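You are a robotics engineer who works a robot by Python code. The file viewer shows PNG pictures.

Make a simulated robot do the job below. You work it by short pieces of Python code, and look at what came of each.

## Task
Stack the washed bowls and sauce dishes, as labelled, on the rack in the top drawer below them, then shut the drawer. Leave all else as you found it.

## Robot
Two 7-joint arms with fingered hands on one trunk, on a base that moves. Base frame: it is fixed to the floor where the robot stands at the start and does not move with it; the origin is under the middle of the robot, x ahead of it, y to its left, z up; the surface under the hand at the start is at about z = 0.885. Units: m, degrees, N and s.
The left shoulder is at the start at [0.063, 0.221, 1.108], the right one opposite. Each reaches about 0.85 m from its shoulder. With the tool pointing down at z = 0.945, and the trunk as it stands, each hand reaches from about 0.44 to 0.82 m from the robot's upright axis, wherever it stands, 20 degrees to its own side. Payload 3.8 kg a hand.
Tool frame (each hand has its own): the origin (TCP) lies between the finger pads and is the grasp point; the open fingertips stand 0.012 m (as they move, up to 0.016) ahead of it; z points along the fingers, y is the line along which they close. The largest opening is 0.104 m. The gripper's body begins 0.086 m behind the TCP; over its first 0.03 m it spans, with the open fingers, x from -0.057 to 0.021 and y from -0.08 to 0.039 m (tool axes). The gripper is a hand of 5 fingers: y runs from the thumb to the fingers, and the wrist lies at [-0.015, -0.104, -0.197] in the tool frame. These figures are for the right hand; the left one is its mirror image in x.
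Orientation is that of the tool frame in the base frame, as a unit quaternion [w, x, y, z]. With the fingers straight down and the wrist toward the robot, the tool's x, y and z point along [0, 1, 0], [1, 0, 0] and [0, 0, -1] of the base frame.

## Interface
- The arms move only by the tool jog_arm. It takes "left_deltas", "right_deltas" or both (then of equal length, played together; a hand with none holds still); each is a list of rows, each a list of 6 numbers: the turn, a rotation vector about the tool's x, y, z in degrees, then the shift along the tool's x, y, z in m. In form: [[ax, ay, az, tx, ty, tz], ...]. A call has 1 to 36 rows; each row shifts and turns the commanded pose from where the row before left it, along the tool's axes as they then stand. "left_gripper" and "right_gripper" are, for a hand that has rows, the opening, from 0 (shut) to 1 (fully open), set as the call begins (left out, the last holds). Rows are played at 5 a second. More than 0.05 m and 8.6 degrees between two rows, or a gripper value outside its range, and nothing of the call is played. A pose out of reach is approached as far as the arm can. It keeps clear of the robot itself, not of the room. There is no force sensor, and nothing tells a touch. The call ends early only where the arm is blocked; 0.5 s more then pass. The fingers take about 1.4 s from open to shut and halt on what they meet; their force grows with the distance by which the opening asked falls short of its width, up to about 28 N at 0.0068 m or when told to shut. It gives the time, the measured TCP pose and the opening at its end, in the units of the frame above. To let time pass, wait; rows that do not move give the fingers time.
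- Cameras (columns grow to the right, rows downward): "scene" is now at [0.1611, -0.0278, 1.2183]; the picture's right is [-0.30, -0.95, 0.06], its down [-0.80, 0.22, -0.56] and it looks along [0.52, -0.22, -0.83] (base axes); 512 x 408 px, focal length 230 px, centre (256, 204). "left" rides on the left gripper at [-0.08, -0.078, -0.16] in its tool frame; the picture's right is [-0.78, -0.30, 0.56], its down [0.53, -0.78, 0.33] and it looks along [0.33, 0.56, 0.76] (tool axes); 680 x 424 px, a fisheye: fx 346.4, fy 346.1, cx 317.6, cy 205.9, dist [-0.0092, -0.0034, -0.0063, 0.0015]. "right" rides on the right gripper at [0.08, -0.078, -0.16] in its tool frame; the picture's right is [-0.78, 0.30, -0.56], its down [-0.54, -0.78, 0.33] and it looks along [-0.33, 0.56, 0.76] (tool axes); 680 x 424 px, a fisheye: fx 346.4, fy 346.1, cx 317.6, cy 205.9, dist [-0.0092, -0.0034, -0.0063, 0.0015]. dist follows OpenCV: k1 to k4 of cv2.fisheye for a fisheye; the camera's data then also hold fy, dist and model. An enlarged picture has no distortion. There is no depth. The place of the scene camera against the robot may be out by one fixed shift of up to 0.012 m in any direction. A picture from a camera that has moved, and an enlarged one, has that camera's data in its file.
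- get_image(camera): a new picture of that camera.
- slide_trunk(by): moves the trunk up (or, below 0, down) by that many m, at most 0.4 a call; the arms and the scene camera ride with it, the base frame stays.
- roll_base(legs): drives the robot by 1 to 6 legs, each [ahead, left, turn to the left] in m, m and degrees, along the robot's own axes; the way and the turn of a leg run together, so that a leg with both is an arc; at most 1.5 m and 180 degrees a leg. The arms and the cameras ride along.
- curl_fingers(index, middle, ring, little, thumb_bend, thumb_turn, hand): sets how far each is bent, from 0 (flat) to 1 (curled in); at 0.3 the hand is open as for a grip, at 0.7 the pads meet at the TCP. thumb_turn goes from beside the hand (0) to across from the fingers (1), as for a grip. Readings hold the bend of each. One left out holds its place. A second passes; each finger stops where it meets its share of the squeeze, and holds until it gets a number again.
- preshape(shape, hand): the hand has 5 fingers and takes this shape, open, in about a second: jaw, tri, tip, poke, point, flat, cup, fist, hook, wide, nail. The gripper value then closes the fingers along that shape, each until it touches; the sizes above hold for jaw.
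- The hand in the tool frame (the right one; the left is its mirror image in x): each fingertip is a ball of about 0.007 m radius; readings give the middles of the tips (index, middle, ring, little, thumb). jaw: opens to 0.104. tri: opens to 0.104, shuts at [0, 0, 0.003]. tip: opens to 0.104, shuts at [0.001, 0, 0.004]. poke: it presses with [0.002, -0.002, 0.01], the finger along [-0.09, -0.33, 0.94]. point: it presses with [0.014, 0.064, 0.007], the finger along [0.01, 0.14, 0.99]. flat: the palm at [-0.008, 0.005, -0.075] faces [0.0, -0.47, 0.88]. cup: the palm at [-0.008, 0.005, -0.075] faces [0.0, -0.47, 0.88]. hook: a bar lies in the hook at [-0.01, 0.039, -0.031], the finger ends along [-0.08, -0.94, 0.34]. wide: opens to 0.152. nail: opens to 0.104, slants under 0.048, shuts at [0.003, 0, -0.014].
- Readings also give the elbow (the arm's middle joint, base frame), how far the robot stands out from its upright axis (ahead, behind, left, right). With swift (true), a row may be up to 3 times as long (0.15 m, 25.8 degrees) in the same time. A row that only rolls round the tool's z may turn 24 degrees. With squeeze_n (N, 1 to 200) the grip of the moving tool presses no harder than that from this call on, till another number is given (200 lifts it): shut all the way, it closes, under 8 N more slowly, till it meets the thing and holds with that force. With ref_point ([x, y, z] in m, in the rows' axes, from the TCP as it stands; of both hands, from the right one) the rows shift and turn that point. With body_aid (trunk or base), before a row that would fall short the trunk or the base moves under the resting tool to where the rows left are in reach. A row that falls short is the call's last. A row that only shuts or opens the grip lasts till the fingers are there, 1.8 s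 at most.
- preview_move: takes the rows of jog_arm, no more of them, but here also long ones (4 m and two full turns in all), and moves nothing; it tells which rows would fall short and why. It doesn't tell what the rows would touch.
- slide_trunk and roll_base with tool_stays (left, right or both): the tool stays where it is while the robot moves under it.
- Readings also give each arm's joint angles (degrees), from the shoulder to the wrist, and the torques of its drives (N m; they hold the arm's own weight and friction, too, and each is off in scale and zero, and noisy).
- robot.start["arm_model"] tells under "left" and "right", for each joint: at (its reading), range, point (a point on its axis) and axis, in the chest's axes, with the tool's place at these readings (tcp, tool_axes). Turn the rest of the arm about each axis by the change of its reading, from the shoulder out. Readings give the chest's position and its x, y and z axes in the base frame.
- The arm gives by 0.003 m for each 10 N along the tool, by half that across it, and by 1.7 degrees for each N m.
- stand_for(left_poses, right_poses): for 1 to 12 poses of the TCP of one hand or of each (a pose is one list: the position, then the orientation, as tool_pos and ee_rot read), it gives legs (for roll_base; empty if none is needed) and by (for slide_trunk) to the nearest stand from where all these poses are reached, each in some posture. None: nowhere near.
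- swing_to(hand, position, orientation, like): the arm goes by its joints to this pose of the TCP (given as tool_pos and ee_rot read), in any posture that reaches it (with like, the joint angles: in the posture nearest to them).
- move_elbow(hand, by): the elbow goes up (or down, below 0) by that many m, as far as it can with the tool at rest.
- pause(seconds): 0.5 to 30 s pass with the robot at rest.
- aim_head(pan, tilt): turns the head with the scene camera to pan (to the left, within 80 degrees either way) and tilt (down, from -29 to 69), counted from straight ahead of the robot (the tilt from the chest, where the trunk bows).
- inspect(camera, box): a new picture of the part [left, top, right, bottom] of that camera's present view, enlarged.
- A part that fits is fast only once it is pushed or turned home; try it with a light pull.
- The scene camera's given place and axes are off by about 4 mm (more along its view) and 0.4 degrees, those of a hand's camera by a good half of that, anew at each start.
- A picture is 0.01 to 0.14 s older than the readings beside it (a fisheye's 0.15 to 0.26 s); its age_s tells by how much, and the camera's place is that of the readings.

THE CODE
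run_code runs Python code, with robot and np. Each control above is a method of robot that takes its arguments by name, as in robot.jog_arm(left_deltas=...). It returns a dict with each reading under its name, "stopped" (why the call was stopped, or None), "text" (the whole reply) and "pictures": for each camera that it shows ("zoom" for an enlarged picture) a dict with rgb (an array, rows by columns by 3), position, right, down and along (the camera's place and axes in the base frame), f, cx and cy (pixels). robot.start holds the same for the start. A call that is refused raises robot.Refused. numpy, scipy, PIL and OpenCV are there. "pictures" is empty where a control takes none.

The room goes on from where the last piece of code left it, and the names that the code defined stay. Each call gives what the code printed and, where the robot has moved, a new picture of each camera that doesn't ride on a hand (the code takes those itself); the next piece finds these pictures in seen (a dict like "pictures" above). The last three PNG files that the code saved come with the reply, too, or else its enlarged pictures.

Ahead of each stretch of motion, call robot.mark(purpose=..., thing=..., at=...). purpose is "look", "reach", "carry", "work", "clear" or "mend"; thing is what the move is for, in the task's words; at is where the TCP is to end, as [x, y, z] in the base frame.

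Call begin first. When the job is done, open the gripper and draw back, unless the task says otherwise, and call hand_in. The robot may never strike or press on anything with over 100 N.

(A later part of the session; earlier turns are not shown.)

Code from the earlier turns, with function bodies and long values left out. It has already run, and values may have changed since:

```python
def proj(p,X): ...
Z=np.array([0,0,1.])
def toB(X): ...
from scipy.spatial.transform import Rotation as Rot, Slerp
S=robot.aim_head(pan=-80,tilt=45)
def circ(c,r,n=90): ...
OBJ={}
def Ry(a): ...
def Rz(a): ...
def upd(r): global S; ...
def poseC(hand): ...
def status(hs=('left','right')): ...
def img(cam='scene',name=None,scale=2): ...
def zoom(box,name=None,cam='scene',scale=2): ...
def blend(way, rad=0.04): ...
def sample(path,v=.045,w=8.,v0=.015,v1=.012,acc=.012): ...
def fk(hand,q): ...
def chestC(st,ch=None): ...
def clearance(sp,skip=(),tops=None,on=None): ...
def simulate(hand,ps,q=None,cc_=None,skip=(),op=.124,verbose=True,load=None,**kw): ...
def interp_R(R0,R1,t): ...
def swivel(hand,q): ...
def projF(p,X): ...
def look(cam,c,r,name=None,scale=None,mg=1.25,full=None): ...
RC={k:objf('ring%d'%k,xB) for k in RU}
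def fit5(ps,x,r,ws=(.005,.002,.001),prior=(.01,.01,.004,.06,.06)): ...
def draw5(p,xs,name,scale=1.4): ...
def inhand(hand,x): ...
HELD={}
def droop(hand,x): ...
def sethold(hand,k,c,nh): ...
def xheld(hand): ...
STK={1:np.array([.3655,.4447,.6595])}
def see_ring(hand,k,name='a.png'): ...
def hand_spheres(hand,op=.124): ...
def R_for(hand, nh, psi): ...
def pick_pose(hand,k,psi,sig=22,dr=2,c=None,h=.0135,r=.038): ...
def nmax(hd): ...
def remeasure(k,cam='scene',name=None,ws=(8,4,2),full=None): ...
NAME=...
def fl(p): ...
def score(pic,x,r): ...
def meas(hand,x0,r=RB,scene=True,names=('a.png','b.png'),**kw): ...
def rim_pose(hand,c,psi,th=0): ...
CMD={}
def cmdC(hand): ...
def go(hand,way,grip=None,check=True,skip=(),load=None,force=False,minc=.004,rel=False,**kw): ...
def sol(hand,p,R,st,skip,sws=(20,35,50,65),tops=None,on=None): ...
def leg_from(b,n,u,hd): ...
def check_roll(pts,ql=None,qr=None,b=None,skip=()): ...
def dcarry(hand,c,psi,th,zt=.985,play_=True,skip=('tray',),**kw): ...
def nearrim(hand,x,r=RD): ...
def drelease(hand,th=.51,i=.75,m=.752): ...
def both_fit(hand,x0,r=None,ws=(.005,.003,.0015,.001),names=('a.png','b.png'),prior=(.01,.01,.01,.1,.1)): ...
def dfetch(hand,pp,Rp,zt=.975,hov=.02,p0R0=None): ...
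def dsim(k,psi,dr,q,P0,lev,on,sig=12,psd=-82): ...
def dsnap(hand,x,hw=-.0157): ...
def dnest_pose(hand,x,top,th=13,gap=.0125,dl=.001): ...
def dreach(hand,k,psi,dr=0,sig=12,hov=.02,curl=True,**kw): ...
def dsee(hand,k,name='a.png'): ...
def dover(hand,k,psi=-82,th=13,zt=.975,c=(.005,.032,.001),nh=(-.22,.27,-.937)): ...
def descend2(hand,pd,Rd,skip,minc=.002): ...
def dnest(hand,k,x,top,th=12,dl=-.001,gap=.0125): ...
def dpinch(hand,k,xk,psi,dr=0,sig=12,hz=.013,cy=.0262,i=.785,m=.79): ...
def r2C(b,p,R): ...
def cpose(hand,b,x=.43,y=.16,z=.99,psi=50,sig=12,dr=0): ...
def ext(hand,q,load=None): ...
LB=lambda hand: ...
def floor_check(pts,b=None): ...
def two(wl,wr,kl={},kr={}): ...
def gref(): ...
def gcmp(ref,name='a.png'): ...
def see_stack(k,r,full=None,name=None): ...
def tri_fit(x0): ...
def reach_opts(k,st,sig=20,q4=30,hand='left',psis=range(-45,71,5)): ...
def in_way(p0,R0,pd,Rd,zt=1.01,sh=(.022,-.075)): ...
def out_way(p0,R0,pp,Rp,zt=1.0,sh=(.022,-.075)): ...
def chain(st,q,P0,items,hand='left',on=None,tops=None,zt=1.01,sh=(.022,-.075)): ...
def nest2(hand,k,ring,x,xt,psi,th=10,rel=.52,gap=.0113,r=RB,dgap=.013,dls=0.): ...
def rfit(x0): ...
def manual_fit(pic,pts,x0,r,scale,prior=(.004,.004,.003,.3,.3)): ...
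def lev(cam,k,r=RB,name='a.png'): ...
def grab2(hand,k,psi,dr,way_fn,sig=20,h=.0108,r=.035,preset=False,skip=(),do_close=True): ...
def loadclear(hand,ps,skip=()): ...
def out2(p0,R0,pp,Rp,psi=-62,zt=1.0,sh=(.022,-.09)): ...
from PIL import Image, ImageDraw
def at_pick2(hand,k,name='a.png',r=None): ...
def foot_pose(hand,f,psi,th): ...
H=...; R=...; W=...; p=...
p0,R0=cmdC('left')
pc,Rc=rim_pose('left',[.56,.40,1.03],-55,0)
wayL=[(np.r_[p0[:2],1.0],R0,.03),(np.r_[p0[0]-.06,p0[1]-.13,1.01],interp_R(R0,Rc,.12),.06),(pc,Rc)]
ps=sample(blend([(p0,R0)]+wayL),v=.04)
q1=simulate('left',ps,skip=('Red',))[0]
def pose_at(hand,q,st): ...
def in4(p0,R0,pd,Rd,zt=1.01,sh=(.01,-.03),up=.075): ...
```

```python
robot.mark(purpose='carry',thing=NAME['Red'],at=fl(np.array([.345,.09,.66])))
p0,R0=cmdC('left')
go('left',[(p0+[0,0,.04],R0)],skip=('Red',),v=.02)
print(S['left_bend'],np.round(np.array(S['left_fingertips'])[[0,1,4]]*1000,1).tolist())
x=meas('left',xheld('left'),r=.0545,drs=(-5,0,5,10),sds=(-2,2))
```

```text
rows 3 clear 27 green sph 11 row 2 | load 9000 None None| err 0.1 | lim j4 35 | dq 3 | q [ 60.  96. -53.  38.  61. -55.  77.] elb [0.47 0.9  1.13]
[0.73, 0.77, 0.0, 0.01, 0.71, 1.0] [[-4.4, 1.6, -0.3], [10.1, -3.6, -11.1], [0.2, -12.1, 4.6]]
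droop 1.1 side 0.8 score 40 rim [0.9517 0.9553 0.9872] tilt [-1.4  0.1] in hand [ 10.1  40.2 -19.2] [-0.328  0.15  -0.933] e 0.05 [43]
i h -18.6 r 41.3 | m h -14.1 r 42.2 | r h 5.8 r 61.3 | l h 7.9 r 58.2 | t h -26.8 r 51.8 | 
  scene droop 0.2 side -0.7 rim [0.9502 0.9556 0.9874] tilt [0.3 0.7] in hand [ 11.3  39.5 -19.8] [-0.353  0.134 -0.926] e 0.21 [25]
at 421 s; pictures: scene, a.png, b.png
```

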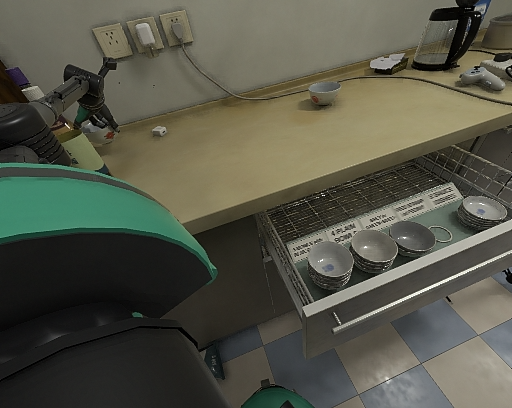

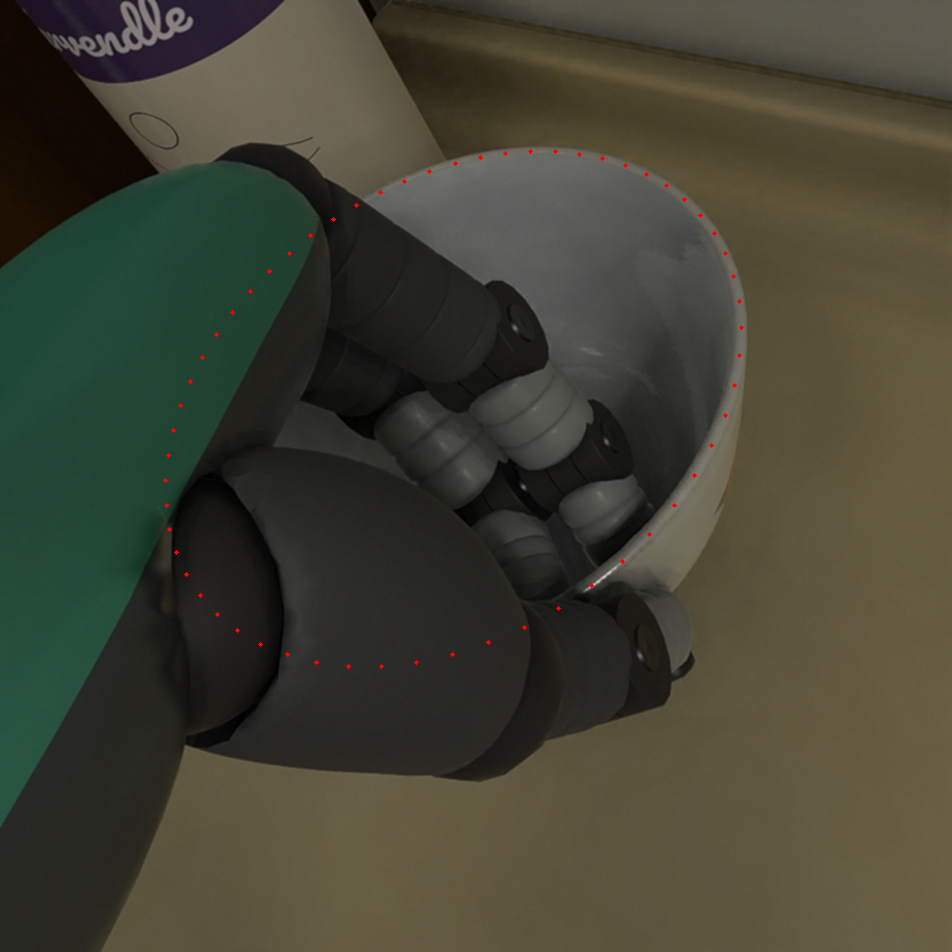

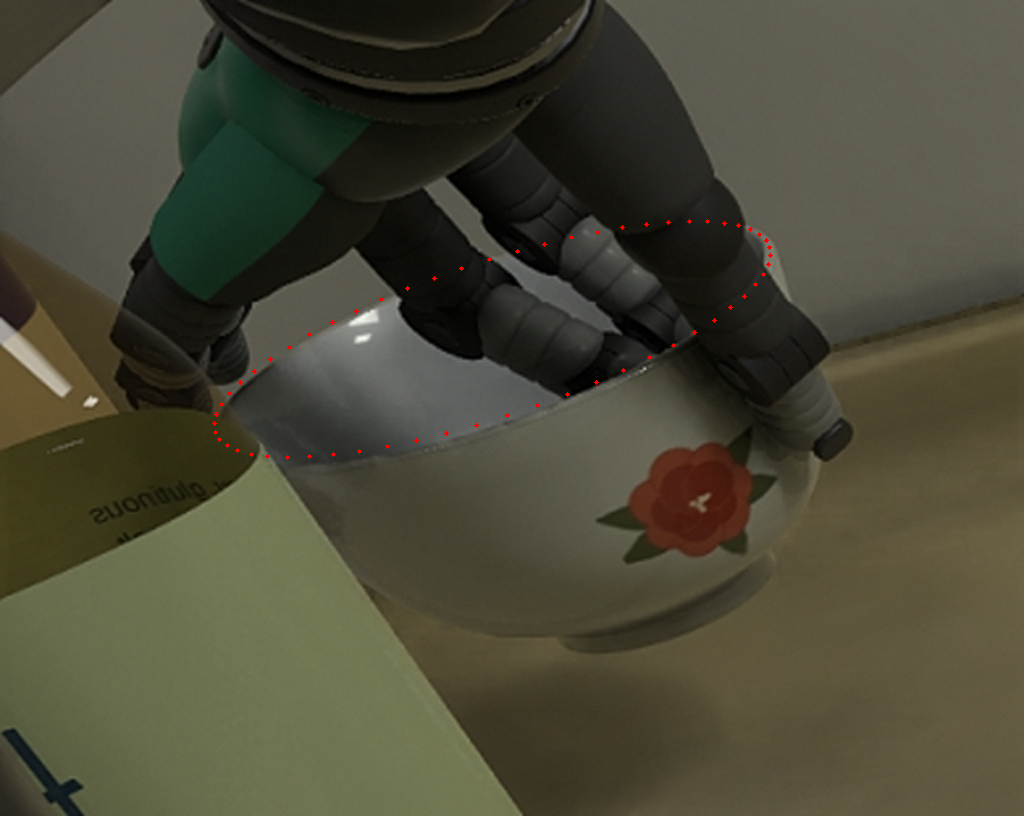

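```python
sethold('left','Red',(.0103,.040,-.0193),(-.335,.147,-.931)); HELD['left']['h']=.061
p0,R0=cmdC('left')
pc,Rc=rim_pose('left',[.54,.38,1.03],-62,0)
wayL=[(np.r_[p0[0]-.005,p0[1]-.015,1.0],R0,.02),(np.r_[p0[0]-.06,p0[1]-.13,1.01],interp_R(R0,Rc,.12),.06),(pc,Rc)]
ps=sample(blend([(p0,R0)]+wayL),v=.04); print(min(c[0] for c in loadclear('left',ps)))
ok=go('left',wayL,skip=('Red',),v=.04,load=HELD['left']['load']); status(['left']); print(S['left_bend'])
ST=(-.047,.38,-52)
legs=check_roll([ST]); floor_check([ST])
x=meas('left',xheld('left'),r=.0545,drs=(-5,0,5,10),sds=(-2,2),scene=False)
```

```text
46
  rows 21 clear 30 green sph 11 row 0 | load 52 counter 0| err 0.0 | lim j2 27 | dq 10 | q [ 71.  90. -49. 111.  89. -51.  32.] elb [0.48 0.88 1.11]
   track left [-0.2 -1.7  0.1] [-0.23 -0.18  0.05]
t 425.7 base [ -0.0293   0.7545 -66.2589] chest [-0.0218  0.7335  1.1143] stopped None
left [0.5079 0.4037 1.0097] y [ 0.46 -0.87  0.15] z [-0.23 -0.28 -0.93] open 0.0008 q [69.2, 90.2, -47.6, 111.1, 89.3, -51.0, 32.3] elb [0.478 0.878 1.116]
[0.73, 0.77, 0.0, 0.01, 0.71, 1.0]
[ 0.313 -0.208 14.259] drawer margin 10 {'left': (91, 'counter', 'load'), 'right': (241, 'bar', np.int64(35))}
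(-0.047, 0.38, -52) {'paper1': 0.08, 'paper2': 0.04, 'door0': 0.17, 'door1': -0.01, 'door2': 0.05, 'door3': 0.11}
droop -0.5 side -0.2 score 44 rim [0.5378 0.3782 1.03  ] tilt [-0.4 -0.4] in hand [  8.7  39.2 -18.5] [-0.338  0.142 -0.93 ] e 0.04 [47]
i h -17.9 r 40.0 | m h -13.5 r 41.3 | r h 5.3 r 62.8 | l h 7.4 r 60.1 | t h -26.0 r 50.7 |
at 426 s; pictures: scene, a.png
```

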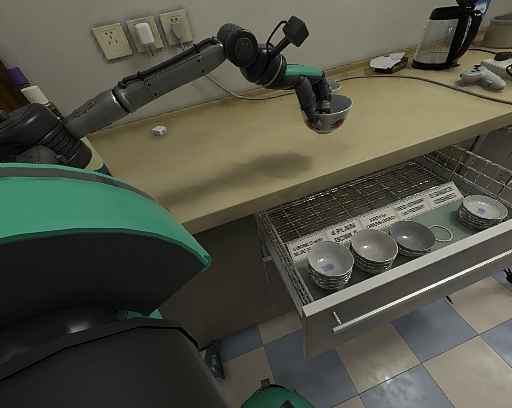

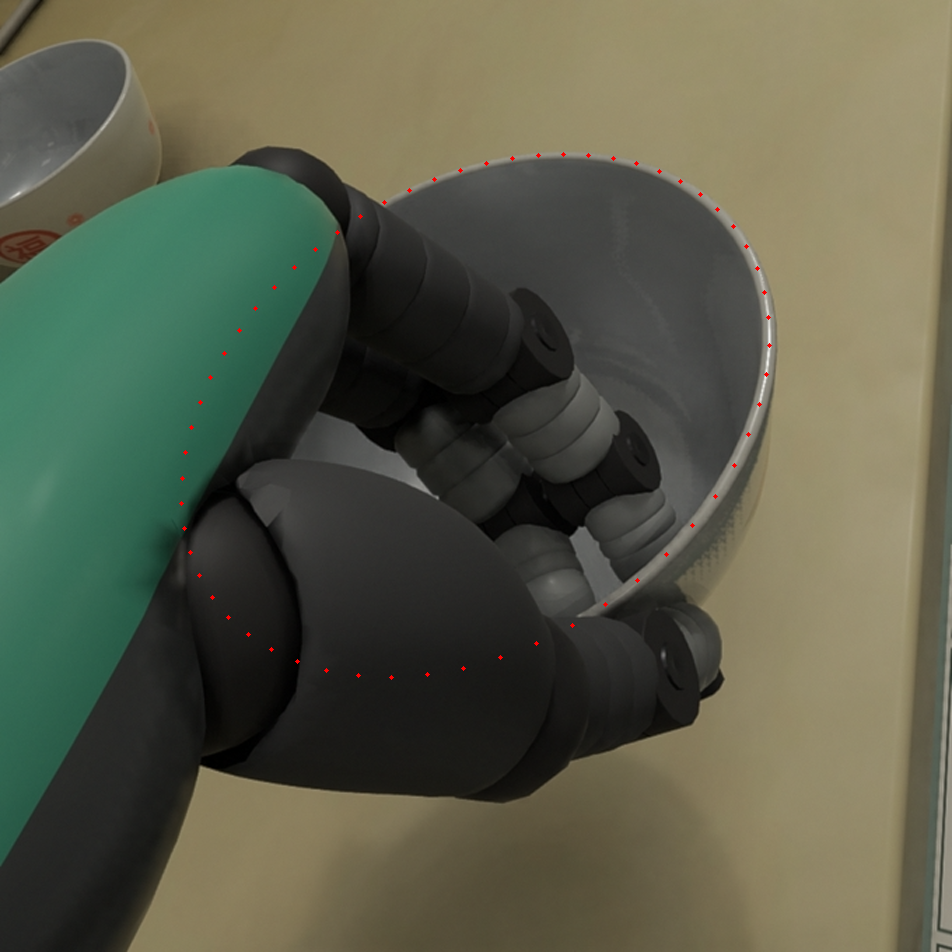

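```python
r_=upd(robot.roll_base(legs=legs)); CMD.pop('left',None); CMD.pop('right',None); status(); print(S['left_bend'])
xf=remeasure('fu',name='a.png')
zr=look('scene',RC[4][:3]+[.03,0,0],.11,name='b.png',mg=1.3)
for k in (1,2,3): lev('scene',k) if False else None
```

```text
t 428.8 base [ -0.0496   0.3903 -52.9589] chest [-0.0321  0.3729  1.1154] stopped None
left [0.5593 0.1761 1.0098] y [ 0.66 -0.74  0.15] z [-0.16 -0.33 -0.93] open 0.0008 q [69.1, 90.3, -47.6, 111.2, 89.3, -50.9, 32.4] elb [0.418 0.63  1.113]
right [-0.0372 -0.1172  0.9822] y [ 0.88 -0.48  0.05] z [ 0.17  0.2  -0.97] open 0.0176 q [97.9, 103.1, -77.1, 126.9, 110.5, -57.6, 1.7] elb [-0.441  0.06   1.116]
[0.73, 0.77, 0.0, 0.01, 0.72, 1.0]
fu scene [0.8576 0.1843] was [0.8569 0.1837] d [0.7 0.7] e 0.43 [59]
at 429 s; pictures: scene, a.png, b.png
```

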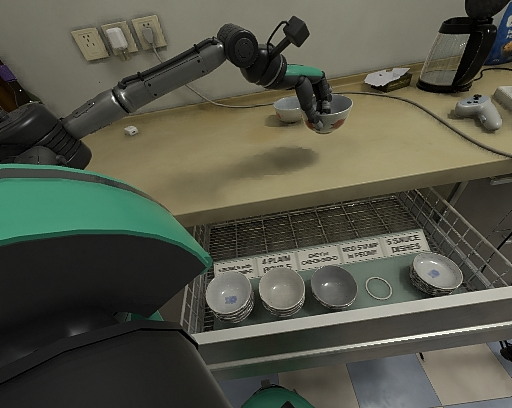

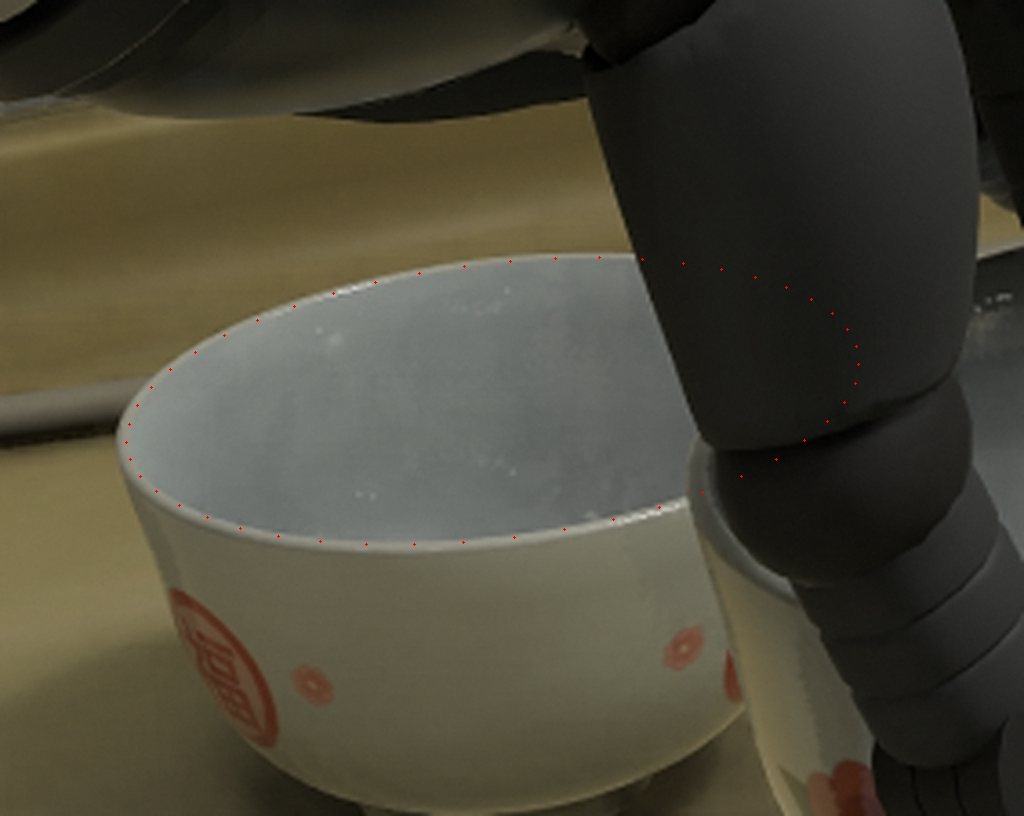

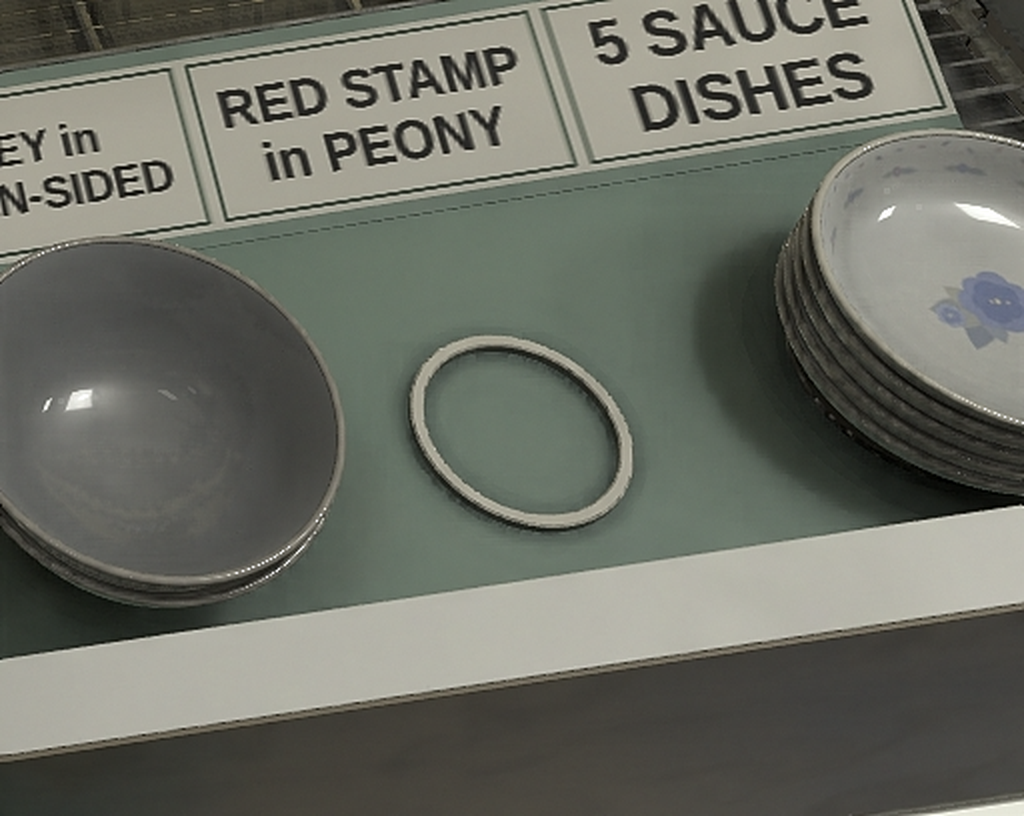

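```python
xr4=see_ring('scene',4,'a.png')
for k in (1,2,3): lev('scene',k)
print(STK)
p0,R0=cmdC('left'); pd,Rd=foot_pose('left',[xr4[0],xr4[1],.6065],-61,8)
way=in4(p0,R0,pd,Rd,up=.062)
ps=sample(blend([(p0,R0)]+way+[(pd,Rd)]),v=.04)
simulate('left',ps,skip=('tray',),load=HELD['left']['load']); print(loadclear('left',ps,('tray',)))
```

```text
ring 4 [0.3634 0.0601] nominal [0.3632 0.0601] e 0.61 [74]
scene 1 [0.3626 0.4431 0.7206] tilt [2.2 4.2] score 59 e 0.09 [72]
scene 2 [0.3602 0.316  0.7049] tilt [1.1 2.6] score 72 e 0.08 [83]
scene 3 [0.3596 0.1871 0.6764] tilt [1.  1.8] score 69 e 0.09 [81]
{1: array([0.366 , 0.444 , 0.7145]), 3: array([0.36 , 0.187, 0.675]), 2: array([0.362, 0.316, 0.701]), 5: array([ 0.361 , -0.0715,  0.666 ])}
  rows 18 clear 14 s3 sph 26 row 17 | load 11 s5 17| err 0.1 | lim j4 20 | dq 6 | q [ 44.  53. -70. 105.  27. -35.  65.] elb [0.41 0.51 0.95]
[(89, 'counter'), (89, 'counter'), (88, 'counter'), (87, 'counter'), (86, 'counter'), (86, 'counter'), (89, 'counter'), (92, 'counter'), (79, 'counter'), (63, 'counter'), (49, 'counter'), (48, 'counter'), (50, 'counter'), (71, 'counter'), (48, 's5'), (31, 's5'), (18, 's5'), (11, 's5'), (11, 's5')]
at 429 s; pictures: a.png
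```

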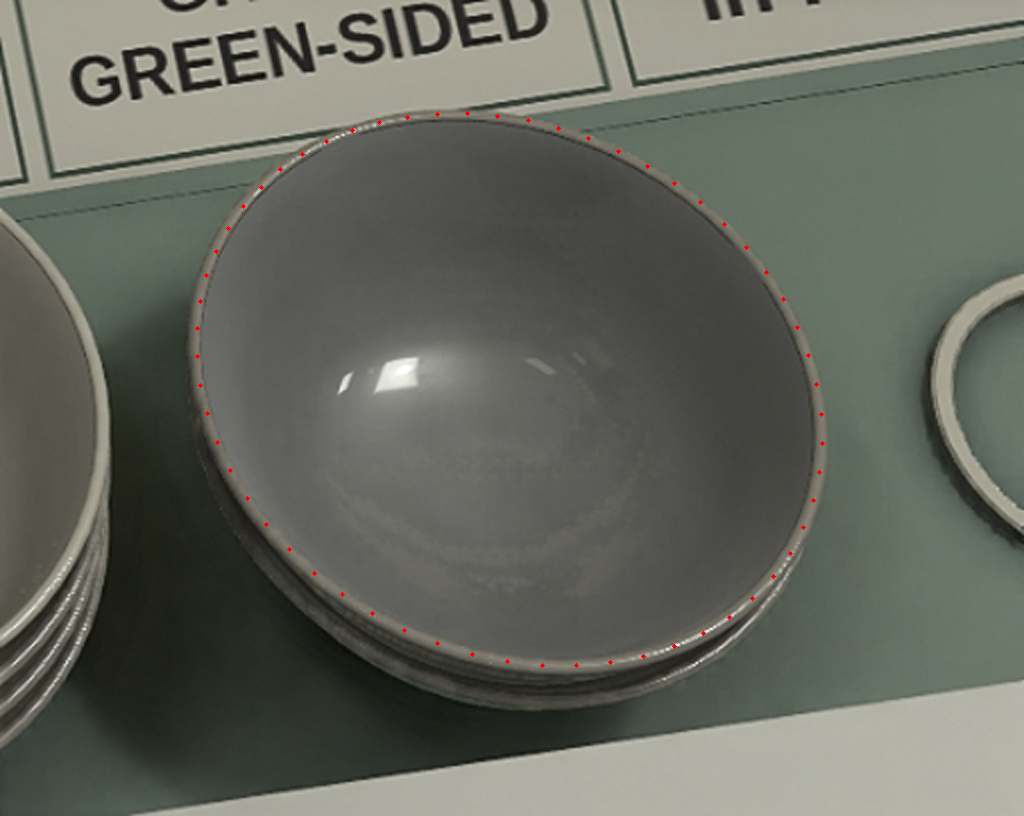

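```python
robot.mark(purpose='carry',thing=NAME['Red'],at=fl(pd))
ok=go('left',way,skip=('tray',),v=.04,load=HELD['left']['load']); status(['left']); print(S['left_bend'])
x=meas('left',xheld('left'),r=.0545,drs=(-4,0,4),sds=(-2,2))
zr=look('left',RC[4][:3]+[0,0,.02],.05,mg=1.3)
try: xh=see_ring('left',4,'c.png')
except Exception as e: print(e)
```

```text
rows 16 clear 39 counter sph 38 row 10 | load 34 s5 15| err 0.1 | lim j4 20 | dq 6 | q [ 48.  58. -68. 114.  34. -42.  65.] elb [0.42 0.52 0.97]
   track left [-0.4  0.9 -0.4] [-0.16  0.09  0.04]
t 432.4 base [ -0.0496   0.3904 -52.9589] chest [-0.0326  0.3709  1.1149] stopped None
left [0.3336 0.0806 0.7135] y [ 0.49 -0.87  0.01] z [-0.29 -0.17 -0.94] open 0.0004 q [47.7, 58.4, -68.1, 114.6, 33.5, -41.3, 64.8] elb [0.421 0.525 0.975]
[0.73, 0.77, 0.0, 0.01, 0.72, 1.0]
droop 4.9 side 1.6 score 30 rim [0.3679 0.0477 0.7225] tilt [3.5 3.8] in hand [ 10.3  45.5 -12.9] [-0.313  0.095 -0.945] e 0.07 [39]
i h -11.4 r 46.6 | m h -5.8 r 48.2 | r h 8.5 r 56.9 | l h 12.2 r 56.5 | t h -18.8 r 57.4 | 
  scene droop 5.4 side -0.6 rim [0.3682 0.0468 0.7227] tilt [5.  2.1] in hand [ 10.1  46.4 -13. ] [-0.349  0.104 -0.931] e 0.06 [33]
ring 4 [0.3634 0.0599] nominal [0.3632 0.0601] e 0.27 [37]
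at 432 s; pictures: scene, a.png, b.png, c.png
```

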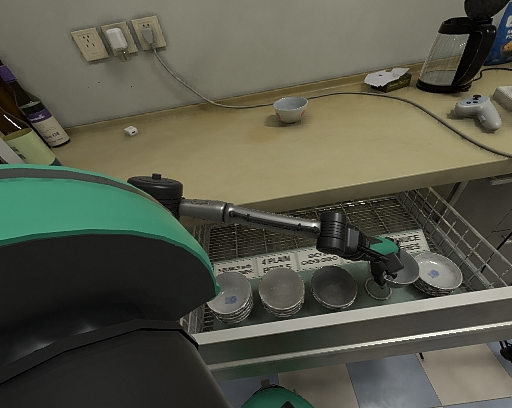

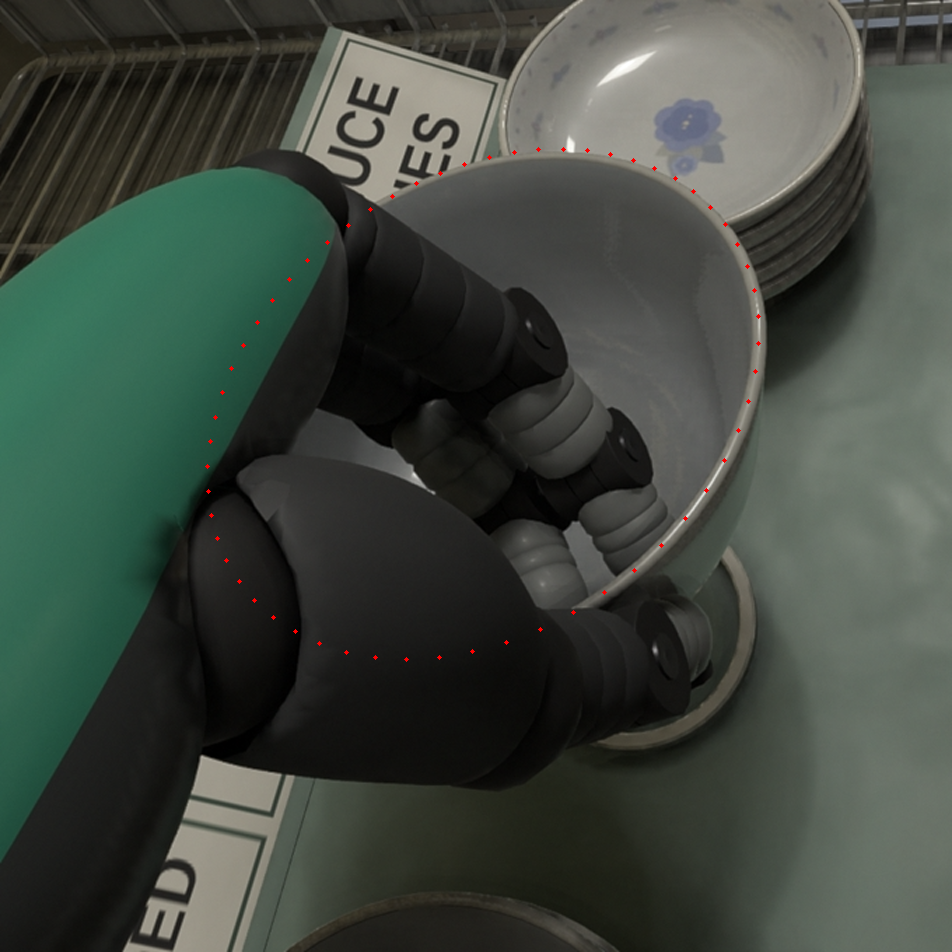

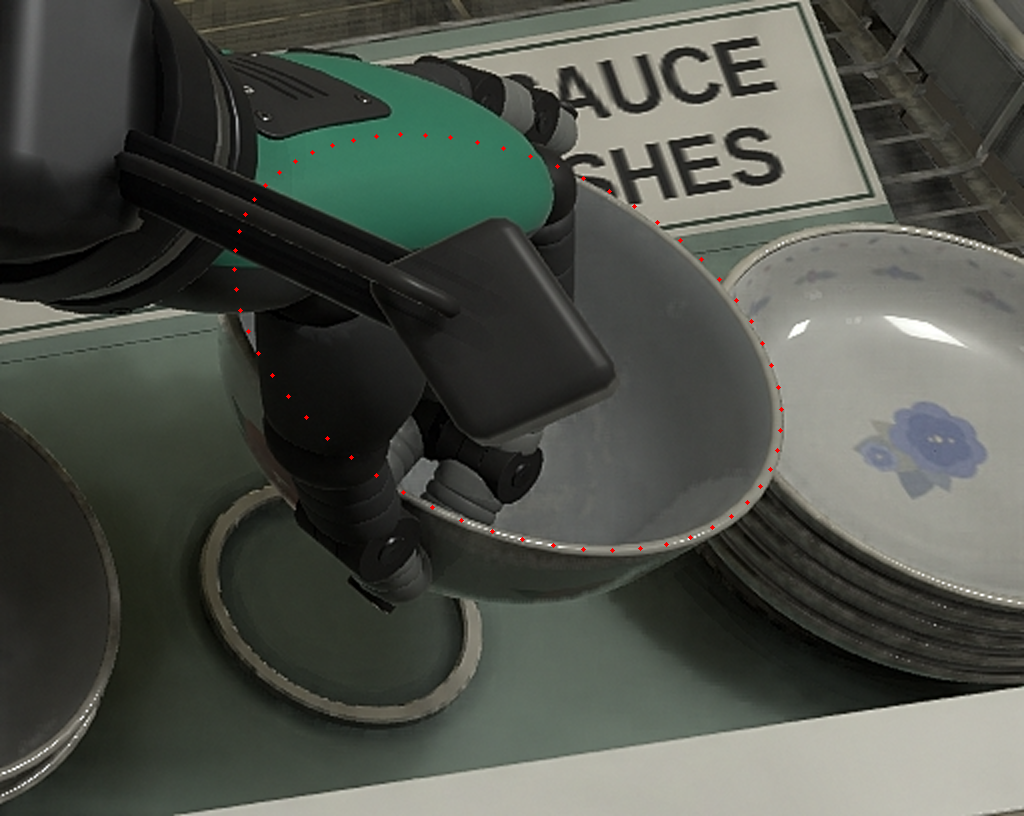

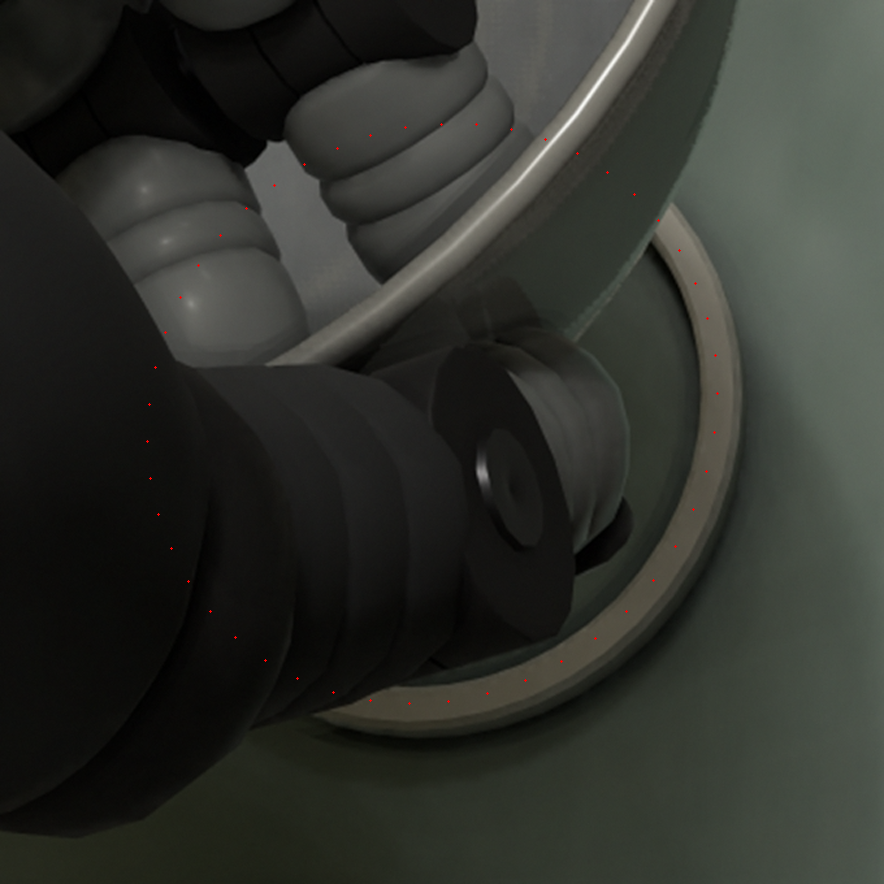

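```python
x0=xheld('left'); print(x0)
za=look('left',x0,.0565,mg=1.45); zb=look('scene',x0[:3]-[0,0,.012],.0565,mg=1.8)
for r in (.0535,.054,.0545,.055):
    for ims,nm in(([za],'hand'),([zb],'scene'),([za,zb],'both')):
        xx,e,n=fit5(ims,x0,r,ws=(.0015,.001,.001),prior=(.003,.003,.003,.05,.05))
        c,nh=inhand('left',xx); foot=xx[:3]-Rot.from_rotvec([xx[3],xx[4],0]).apply(Z)*.061
        print(r,nm,droop('left',xx),(c*1000).round(1),nh.round(3),'foot',foot.round(4),'e %.2f'%e,n,'sc',round(score(za,xx,r)),round(score(zb,xx,r)))
xx,e,n=fit5([za,zb],x0,.0545,ws=(.0015,.001,.001),prior=(.003,.003,.003,.05,.05))
draw5(za,[(xx,.0545)],'a.png'); draw5(zb,[(xx,.0545)],'b.png',2)
```

```text
[0.3672 0.0536 0.7285 0.1193 0.0694]
0.0535 hand droop 9.3 side 1.0 [  7.3  38.  -21.3] [-0.32   0.171 -0.932] foot [0.3586 0.0624 0.6712] e 0.05 [24] sc 22 1
0.0535 scene droop 7.9 side 0.2 [ 10.3  40.  -19.3] [-0.335  0.147 -0.931] foot [0.363  0.0609 0.6681] e nan [] sc 1 0
0.0535 both droop 9.3 side 1.0 [  7.3  38.  -21.3] [-0.32   0.171 -0.932] foot [0.3586 0.0624 0.6712] e 0.05 [24] sc 22 1
0.054 hand droop 7.2 side 0.0 [  8.   40.3 -20.2] [-0.338  0.135 -0.932] foot [0.3619 0.0591 0.6697] e 0.07 [35] sc 26 1
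0.054 scene droop 9.1 side -5.3 [  9.2  39.8 -19.8] [-0.421  0.168 -0.891] foot [0.3665 0.0646 0.6694] e 0.17 [24] sc 3 15
0.054 both droop 6.2 side -1.9 [  9.1  43.8 -15.8] [-0.37   0.118 -0.922] foot [0.3656 0.0559 0.665 ] e 0.14 [27, 21] sc 16 14
0.0545 hand droop 6.0 side 0.7 [  9.3  43.  -16.8] [-0.327  0.114 -0.938] foot [0.3633 0.0553 0.6658] e 0.09 [35] sc 27 6
0.0545 scene droop 7.7 side -3.8 [  8.4  40.9 -19.8] [-0.399  0.143 -0.906] foot [0.3658 0.0611 0.6693] e 0.16 [25] sc 5 16
0.0545 both droop 6.4 side -0.9 [ 10.1  45.4 -13.5] [-0.353  0.121 -0.928] foot [0.3654 0.0542 0.6626] e 0.14 [34, 41] sc 17 27
0.055 hand droop 5.8 side 0.6 [ 10.2  44.3 -15.3] [-0.329  0.11  -0.938] foot [0.3645 0.0541 0.6641] e 0.08 [40] sc 28 7
0.055 scene droop 8.7 side -1.1 [  3.7  33.8 -28.1] [-0.355  0.16  -0.921] foot [0.3579 0.0662 0.6787] e 0.08 [26] sc 7 24
0.055 both droop 6.6 side -2.9 [  9.9  44.2 -16.6] [-0.385  0.124 -0.914] foot [0.3673 0.0569 0.6656] e 0.23 [36, 35] sc 17 17
at 432 s; pictures: a.png, b.png
```

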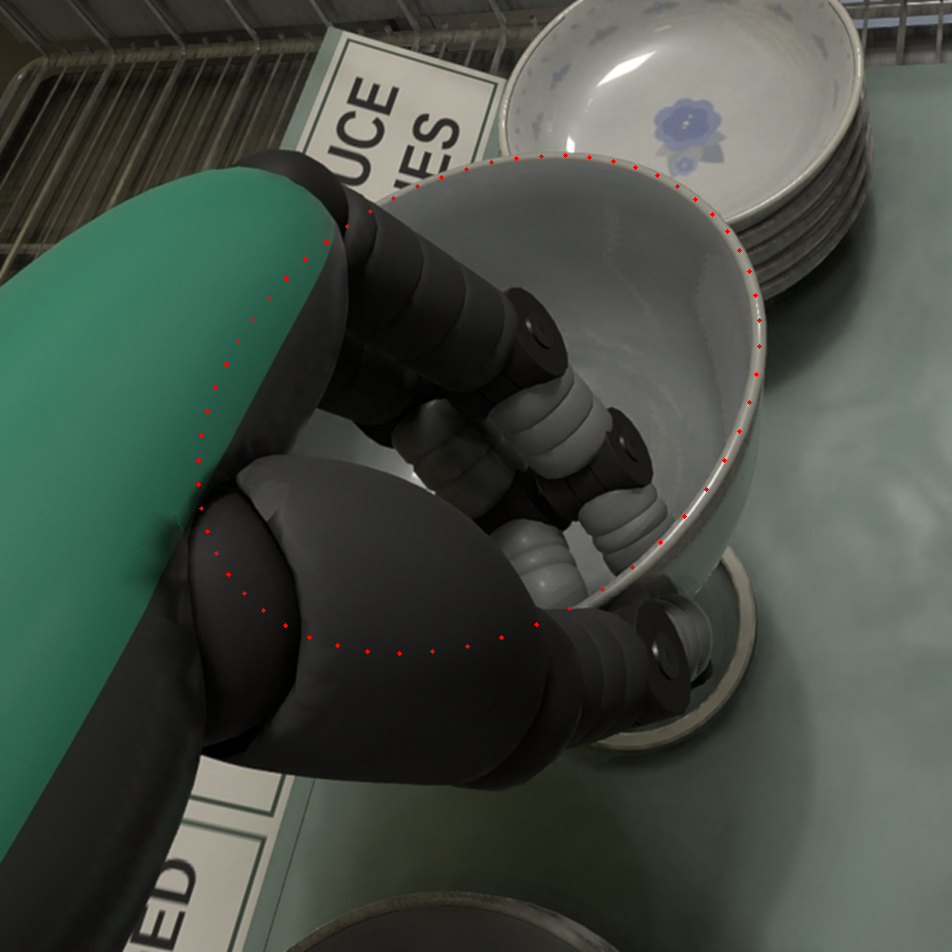

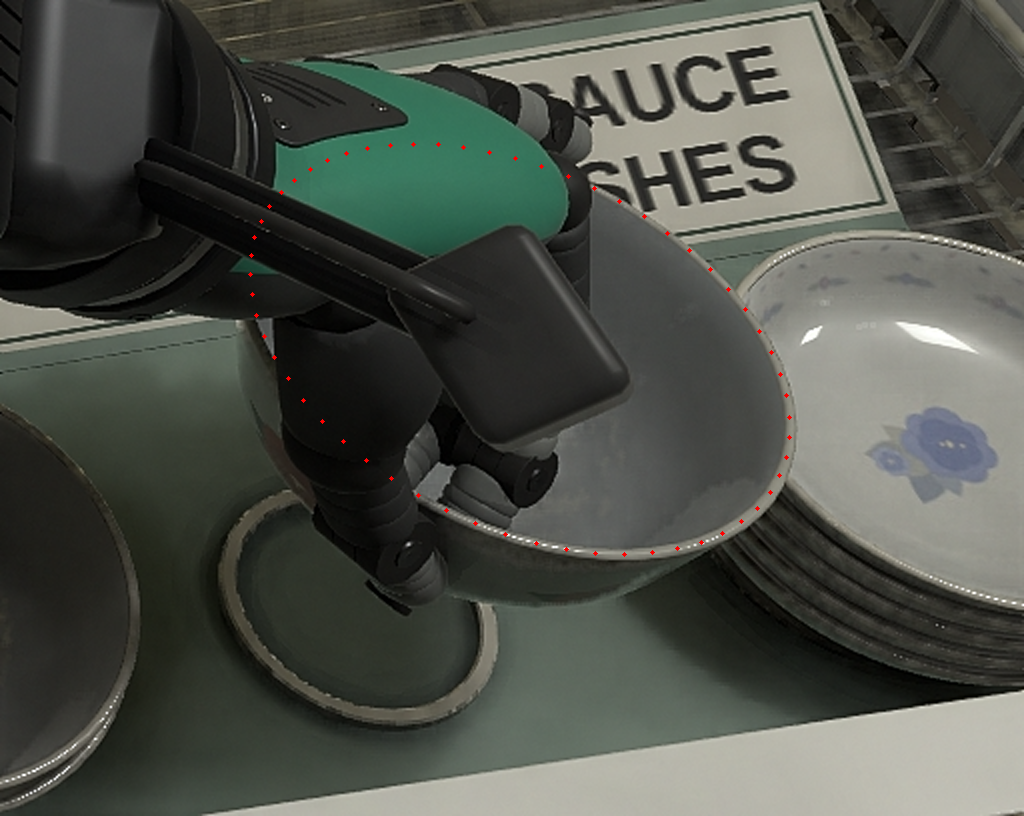

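```python
xf=remeasure('fu'); 
zf=look('scene',OBJ['fu'][:3]-[0,0,.025],.062,mg=1.3,full=None)
uv=projF(img('scene'),np.r_[circ(OBJ['fu'][:3],.06,24),circ(OBJ['fu'][:3]-[0,0,.065],.03,24)]); lo=uv.min(0)-1; hi=uv.max(0)+1
zf=zoom([lo[0],lo[1],hi[0],hi[1]],None,'scene',2)
im=Image.fromarray(zf['rgb']).resize((zf['rgb'].shape[1]*2,zf['rgb'].shape[0]*2),Image.BICUBIC); d_=ImageDraw.Draw(im)
c0=np.r_[xf[:2],OBJ['fu'][2]]
for h,r in ((0,.0557),(-.01,.054),(-.02,.052),(-.03,.049),(-.04,.043),(-.05,.032),(-.0613,.0215)):
    for u,v in proj(zf,circ(c0+[0,0,h],r,72)): d_.ellipse([2*u-1,2*v-1,2*u+1,2*v+1],fill='red')
im.save('a.png')
p,R=poseC('left'); T=np.array(S['left_fingertips'])@R.T+p
im=Image.fromarray(zb['rgb']).resize((zb['rgb'].shape[1]*2,zb['rgb'].shape[0]*2),Image.BICUBIC); d_=ImageDraw.Draw(im)
for t,(u,v) in zip(T,proj(zb,T)):
    rr=2*zb['f']*.007/np.linalg.norm(toB(t)-zb['position']); d_.ellipse([2*u-rr,2*v-rr,2*u+rr,2*v+rr],outline='red')
im.save('b.png')
im=Image.fromarray(za['rgb']).resize((int(za['rgb'].shape[1]*1.4),int(za['rgb'].shape[0]*1.4)),Image.BICUBIC); d_=ImageDraw.Draw(im)
for t,(u,v) in zip(T,proj(za,T)):
    rr=1.4*za['f']*.007/np.linalg.norm(toB(t)-za['position']); d_.ellipse([1.4*u-rr,1.4*v-rr,1.4*u+rr,1.4*v+rr],outline='red')
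im.save('c.png')
```

```text
fu scene [0.8575 0.1835] was [0.8569 0.1837] d [ 0.6 -0.2] e 0.65 [80]
at 432 s; pictures: a.png, b.png, c.png
```

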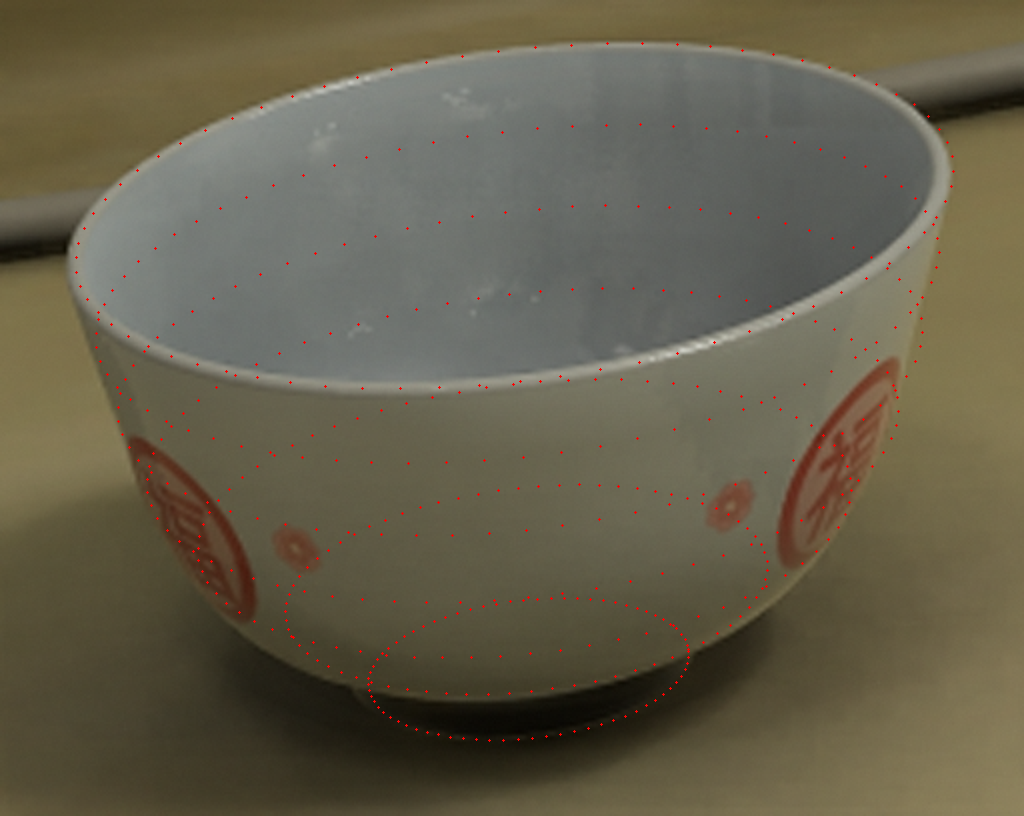

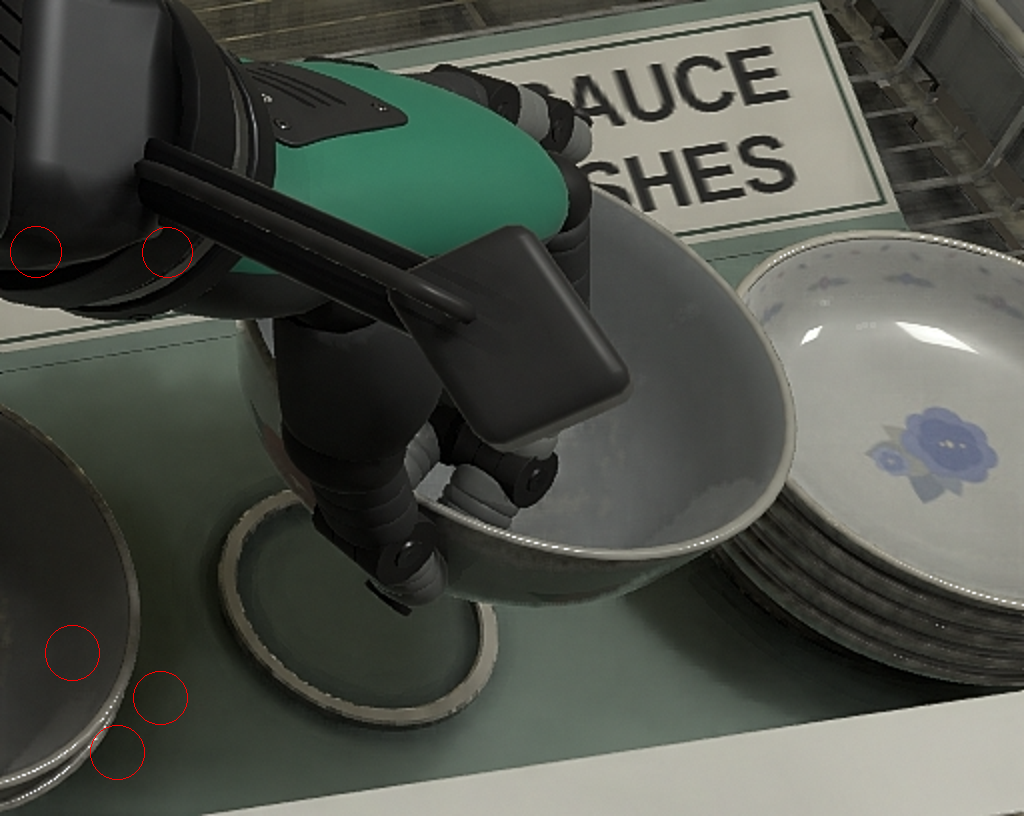

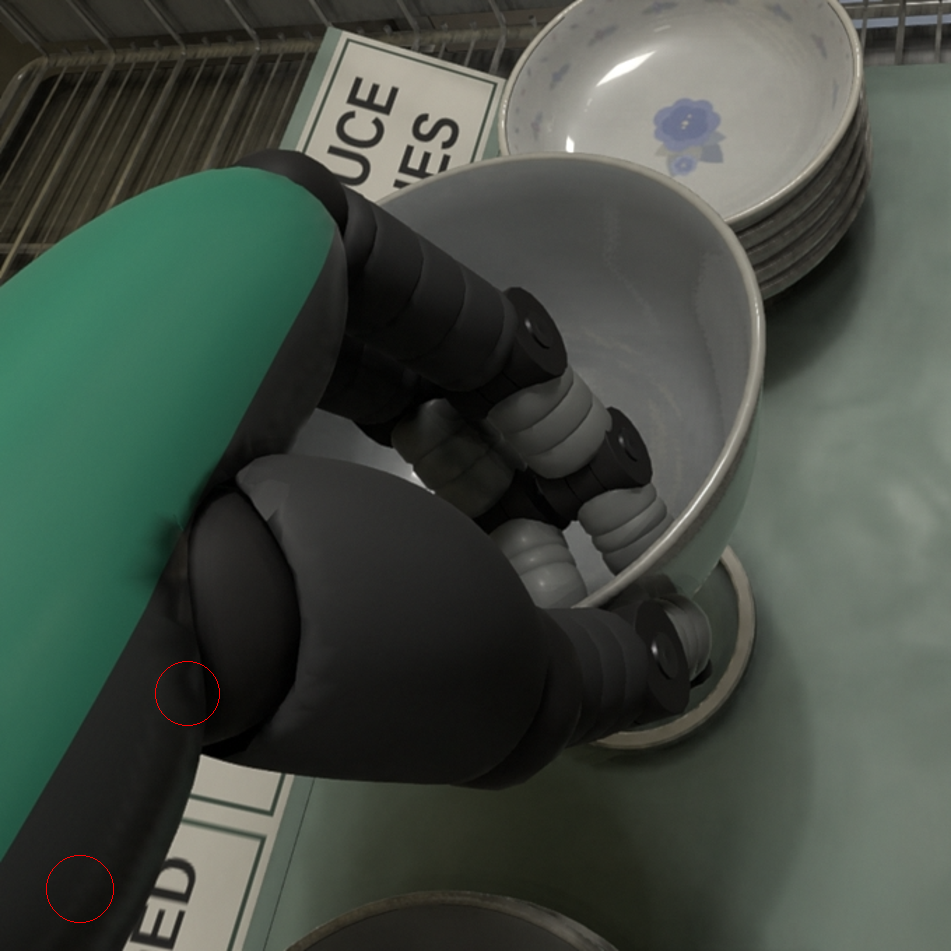

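```python
p_,R_=poseC('left'); Tt=np.array([toB(t) for t in np.array(S['left_fingertips'])@R_.T+p_])
for zz_,s_,nm in((zb,2,'b.png'),(za,1.4,'a.png')):
    im=Image.fromarray(zz_['rgb']).resize((int(zz_['rgb'].shape[1]*s_),int(zz_['rgb'].shape[0]*s_)),Image.BICUBIC); d_=ImageDraw.Draw(im)
    for t,(u,v) in zip(Tt,proj(zz_,Tt)):
        rr=s_*zz_['f']*.007/np.linalg.norm(t-zz_['position']); d_.ellipse([s_*u-rr,s_*v-rr,s_*u+rr,s_*v+rr],outline='red')
    im.save(nm)
def profR(h): return float(np.interp(-h,[-.02,0,.01,.02,.03,.04,.05,.055],[.0588,.0558,.0543,.052,.0487,.043,.033,.024]))
def contacts(c,nh):
    out=[]
    for i in (0,1,4):
        v=np.array(S['left_fingertips'][i])-c; h=v@nh; r=np.linalg.norm(v-h*nh); out.append(round((r-profR(h) if i==4 else profR(h)-.003-r)*1000*.96,1))
    return out
for c,nh in(((9.3,39.5,-19),(-.335,.147,-.931)),((9.7,41.7,-17.2),(-.335,.135,-.933)),((9.3,43,-16.8),(-.327,.114,-.938)),((10.1,45.4,-13.5),(-.353,.121,-.928))):
    print(c,contacts(np.array(c)/1000,np.array(nh)))
```

```text
(9.3, 39.5, -19) [np.float64(8.6), np.float64(9.0), np.float64(0.5)]
(9.7, 41.7, -17.2) [np.float64(6.8), np.float64(7.0), np.float64(2.2)]
(9.3, 43, -16.8) [np.float64(5.8), np.float64(5.7), np.float64(3.4)]
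(10.1, 45.4, -13.5) [np.float64(4.2), np.float64(3.6), np.float64(4.9)]
at 432 s; pictures: b.png, a.png
```

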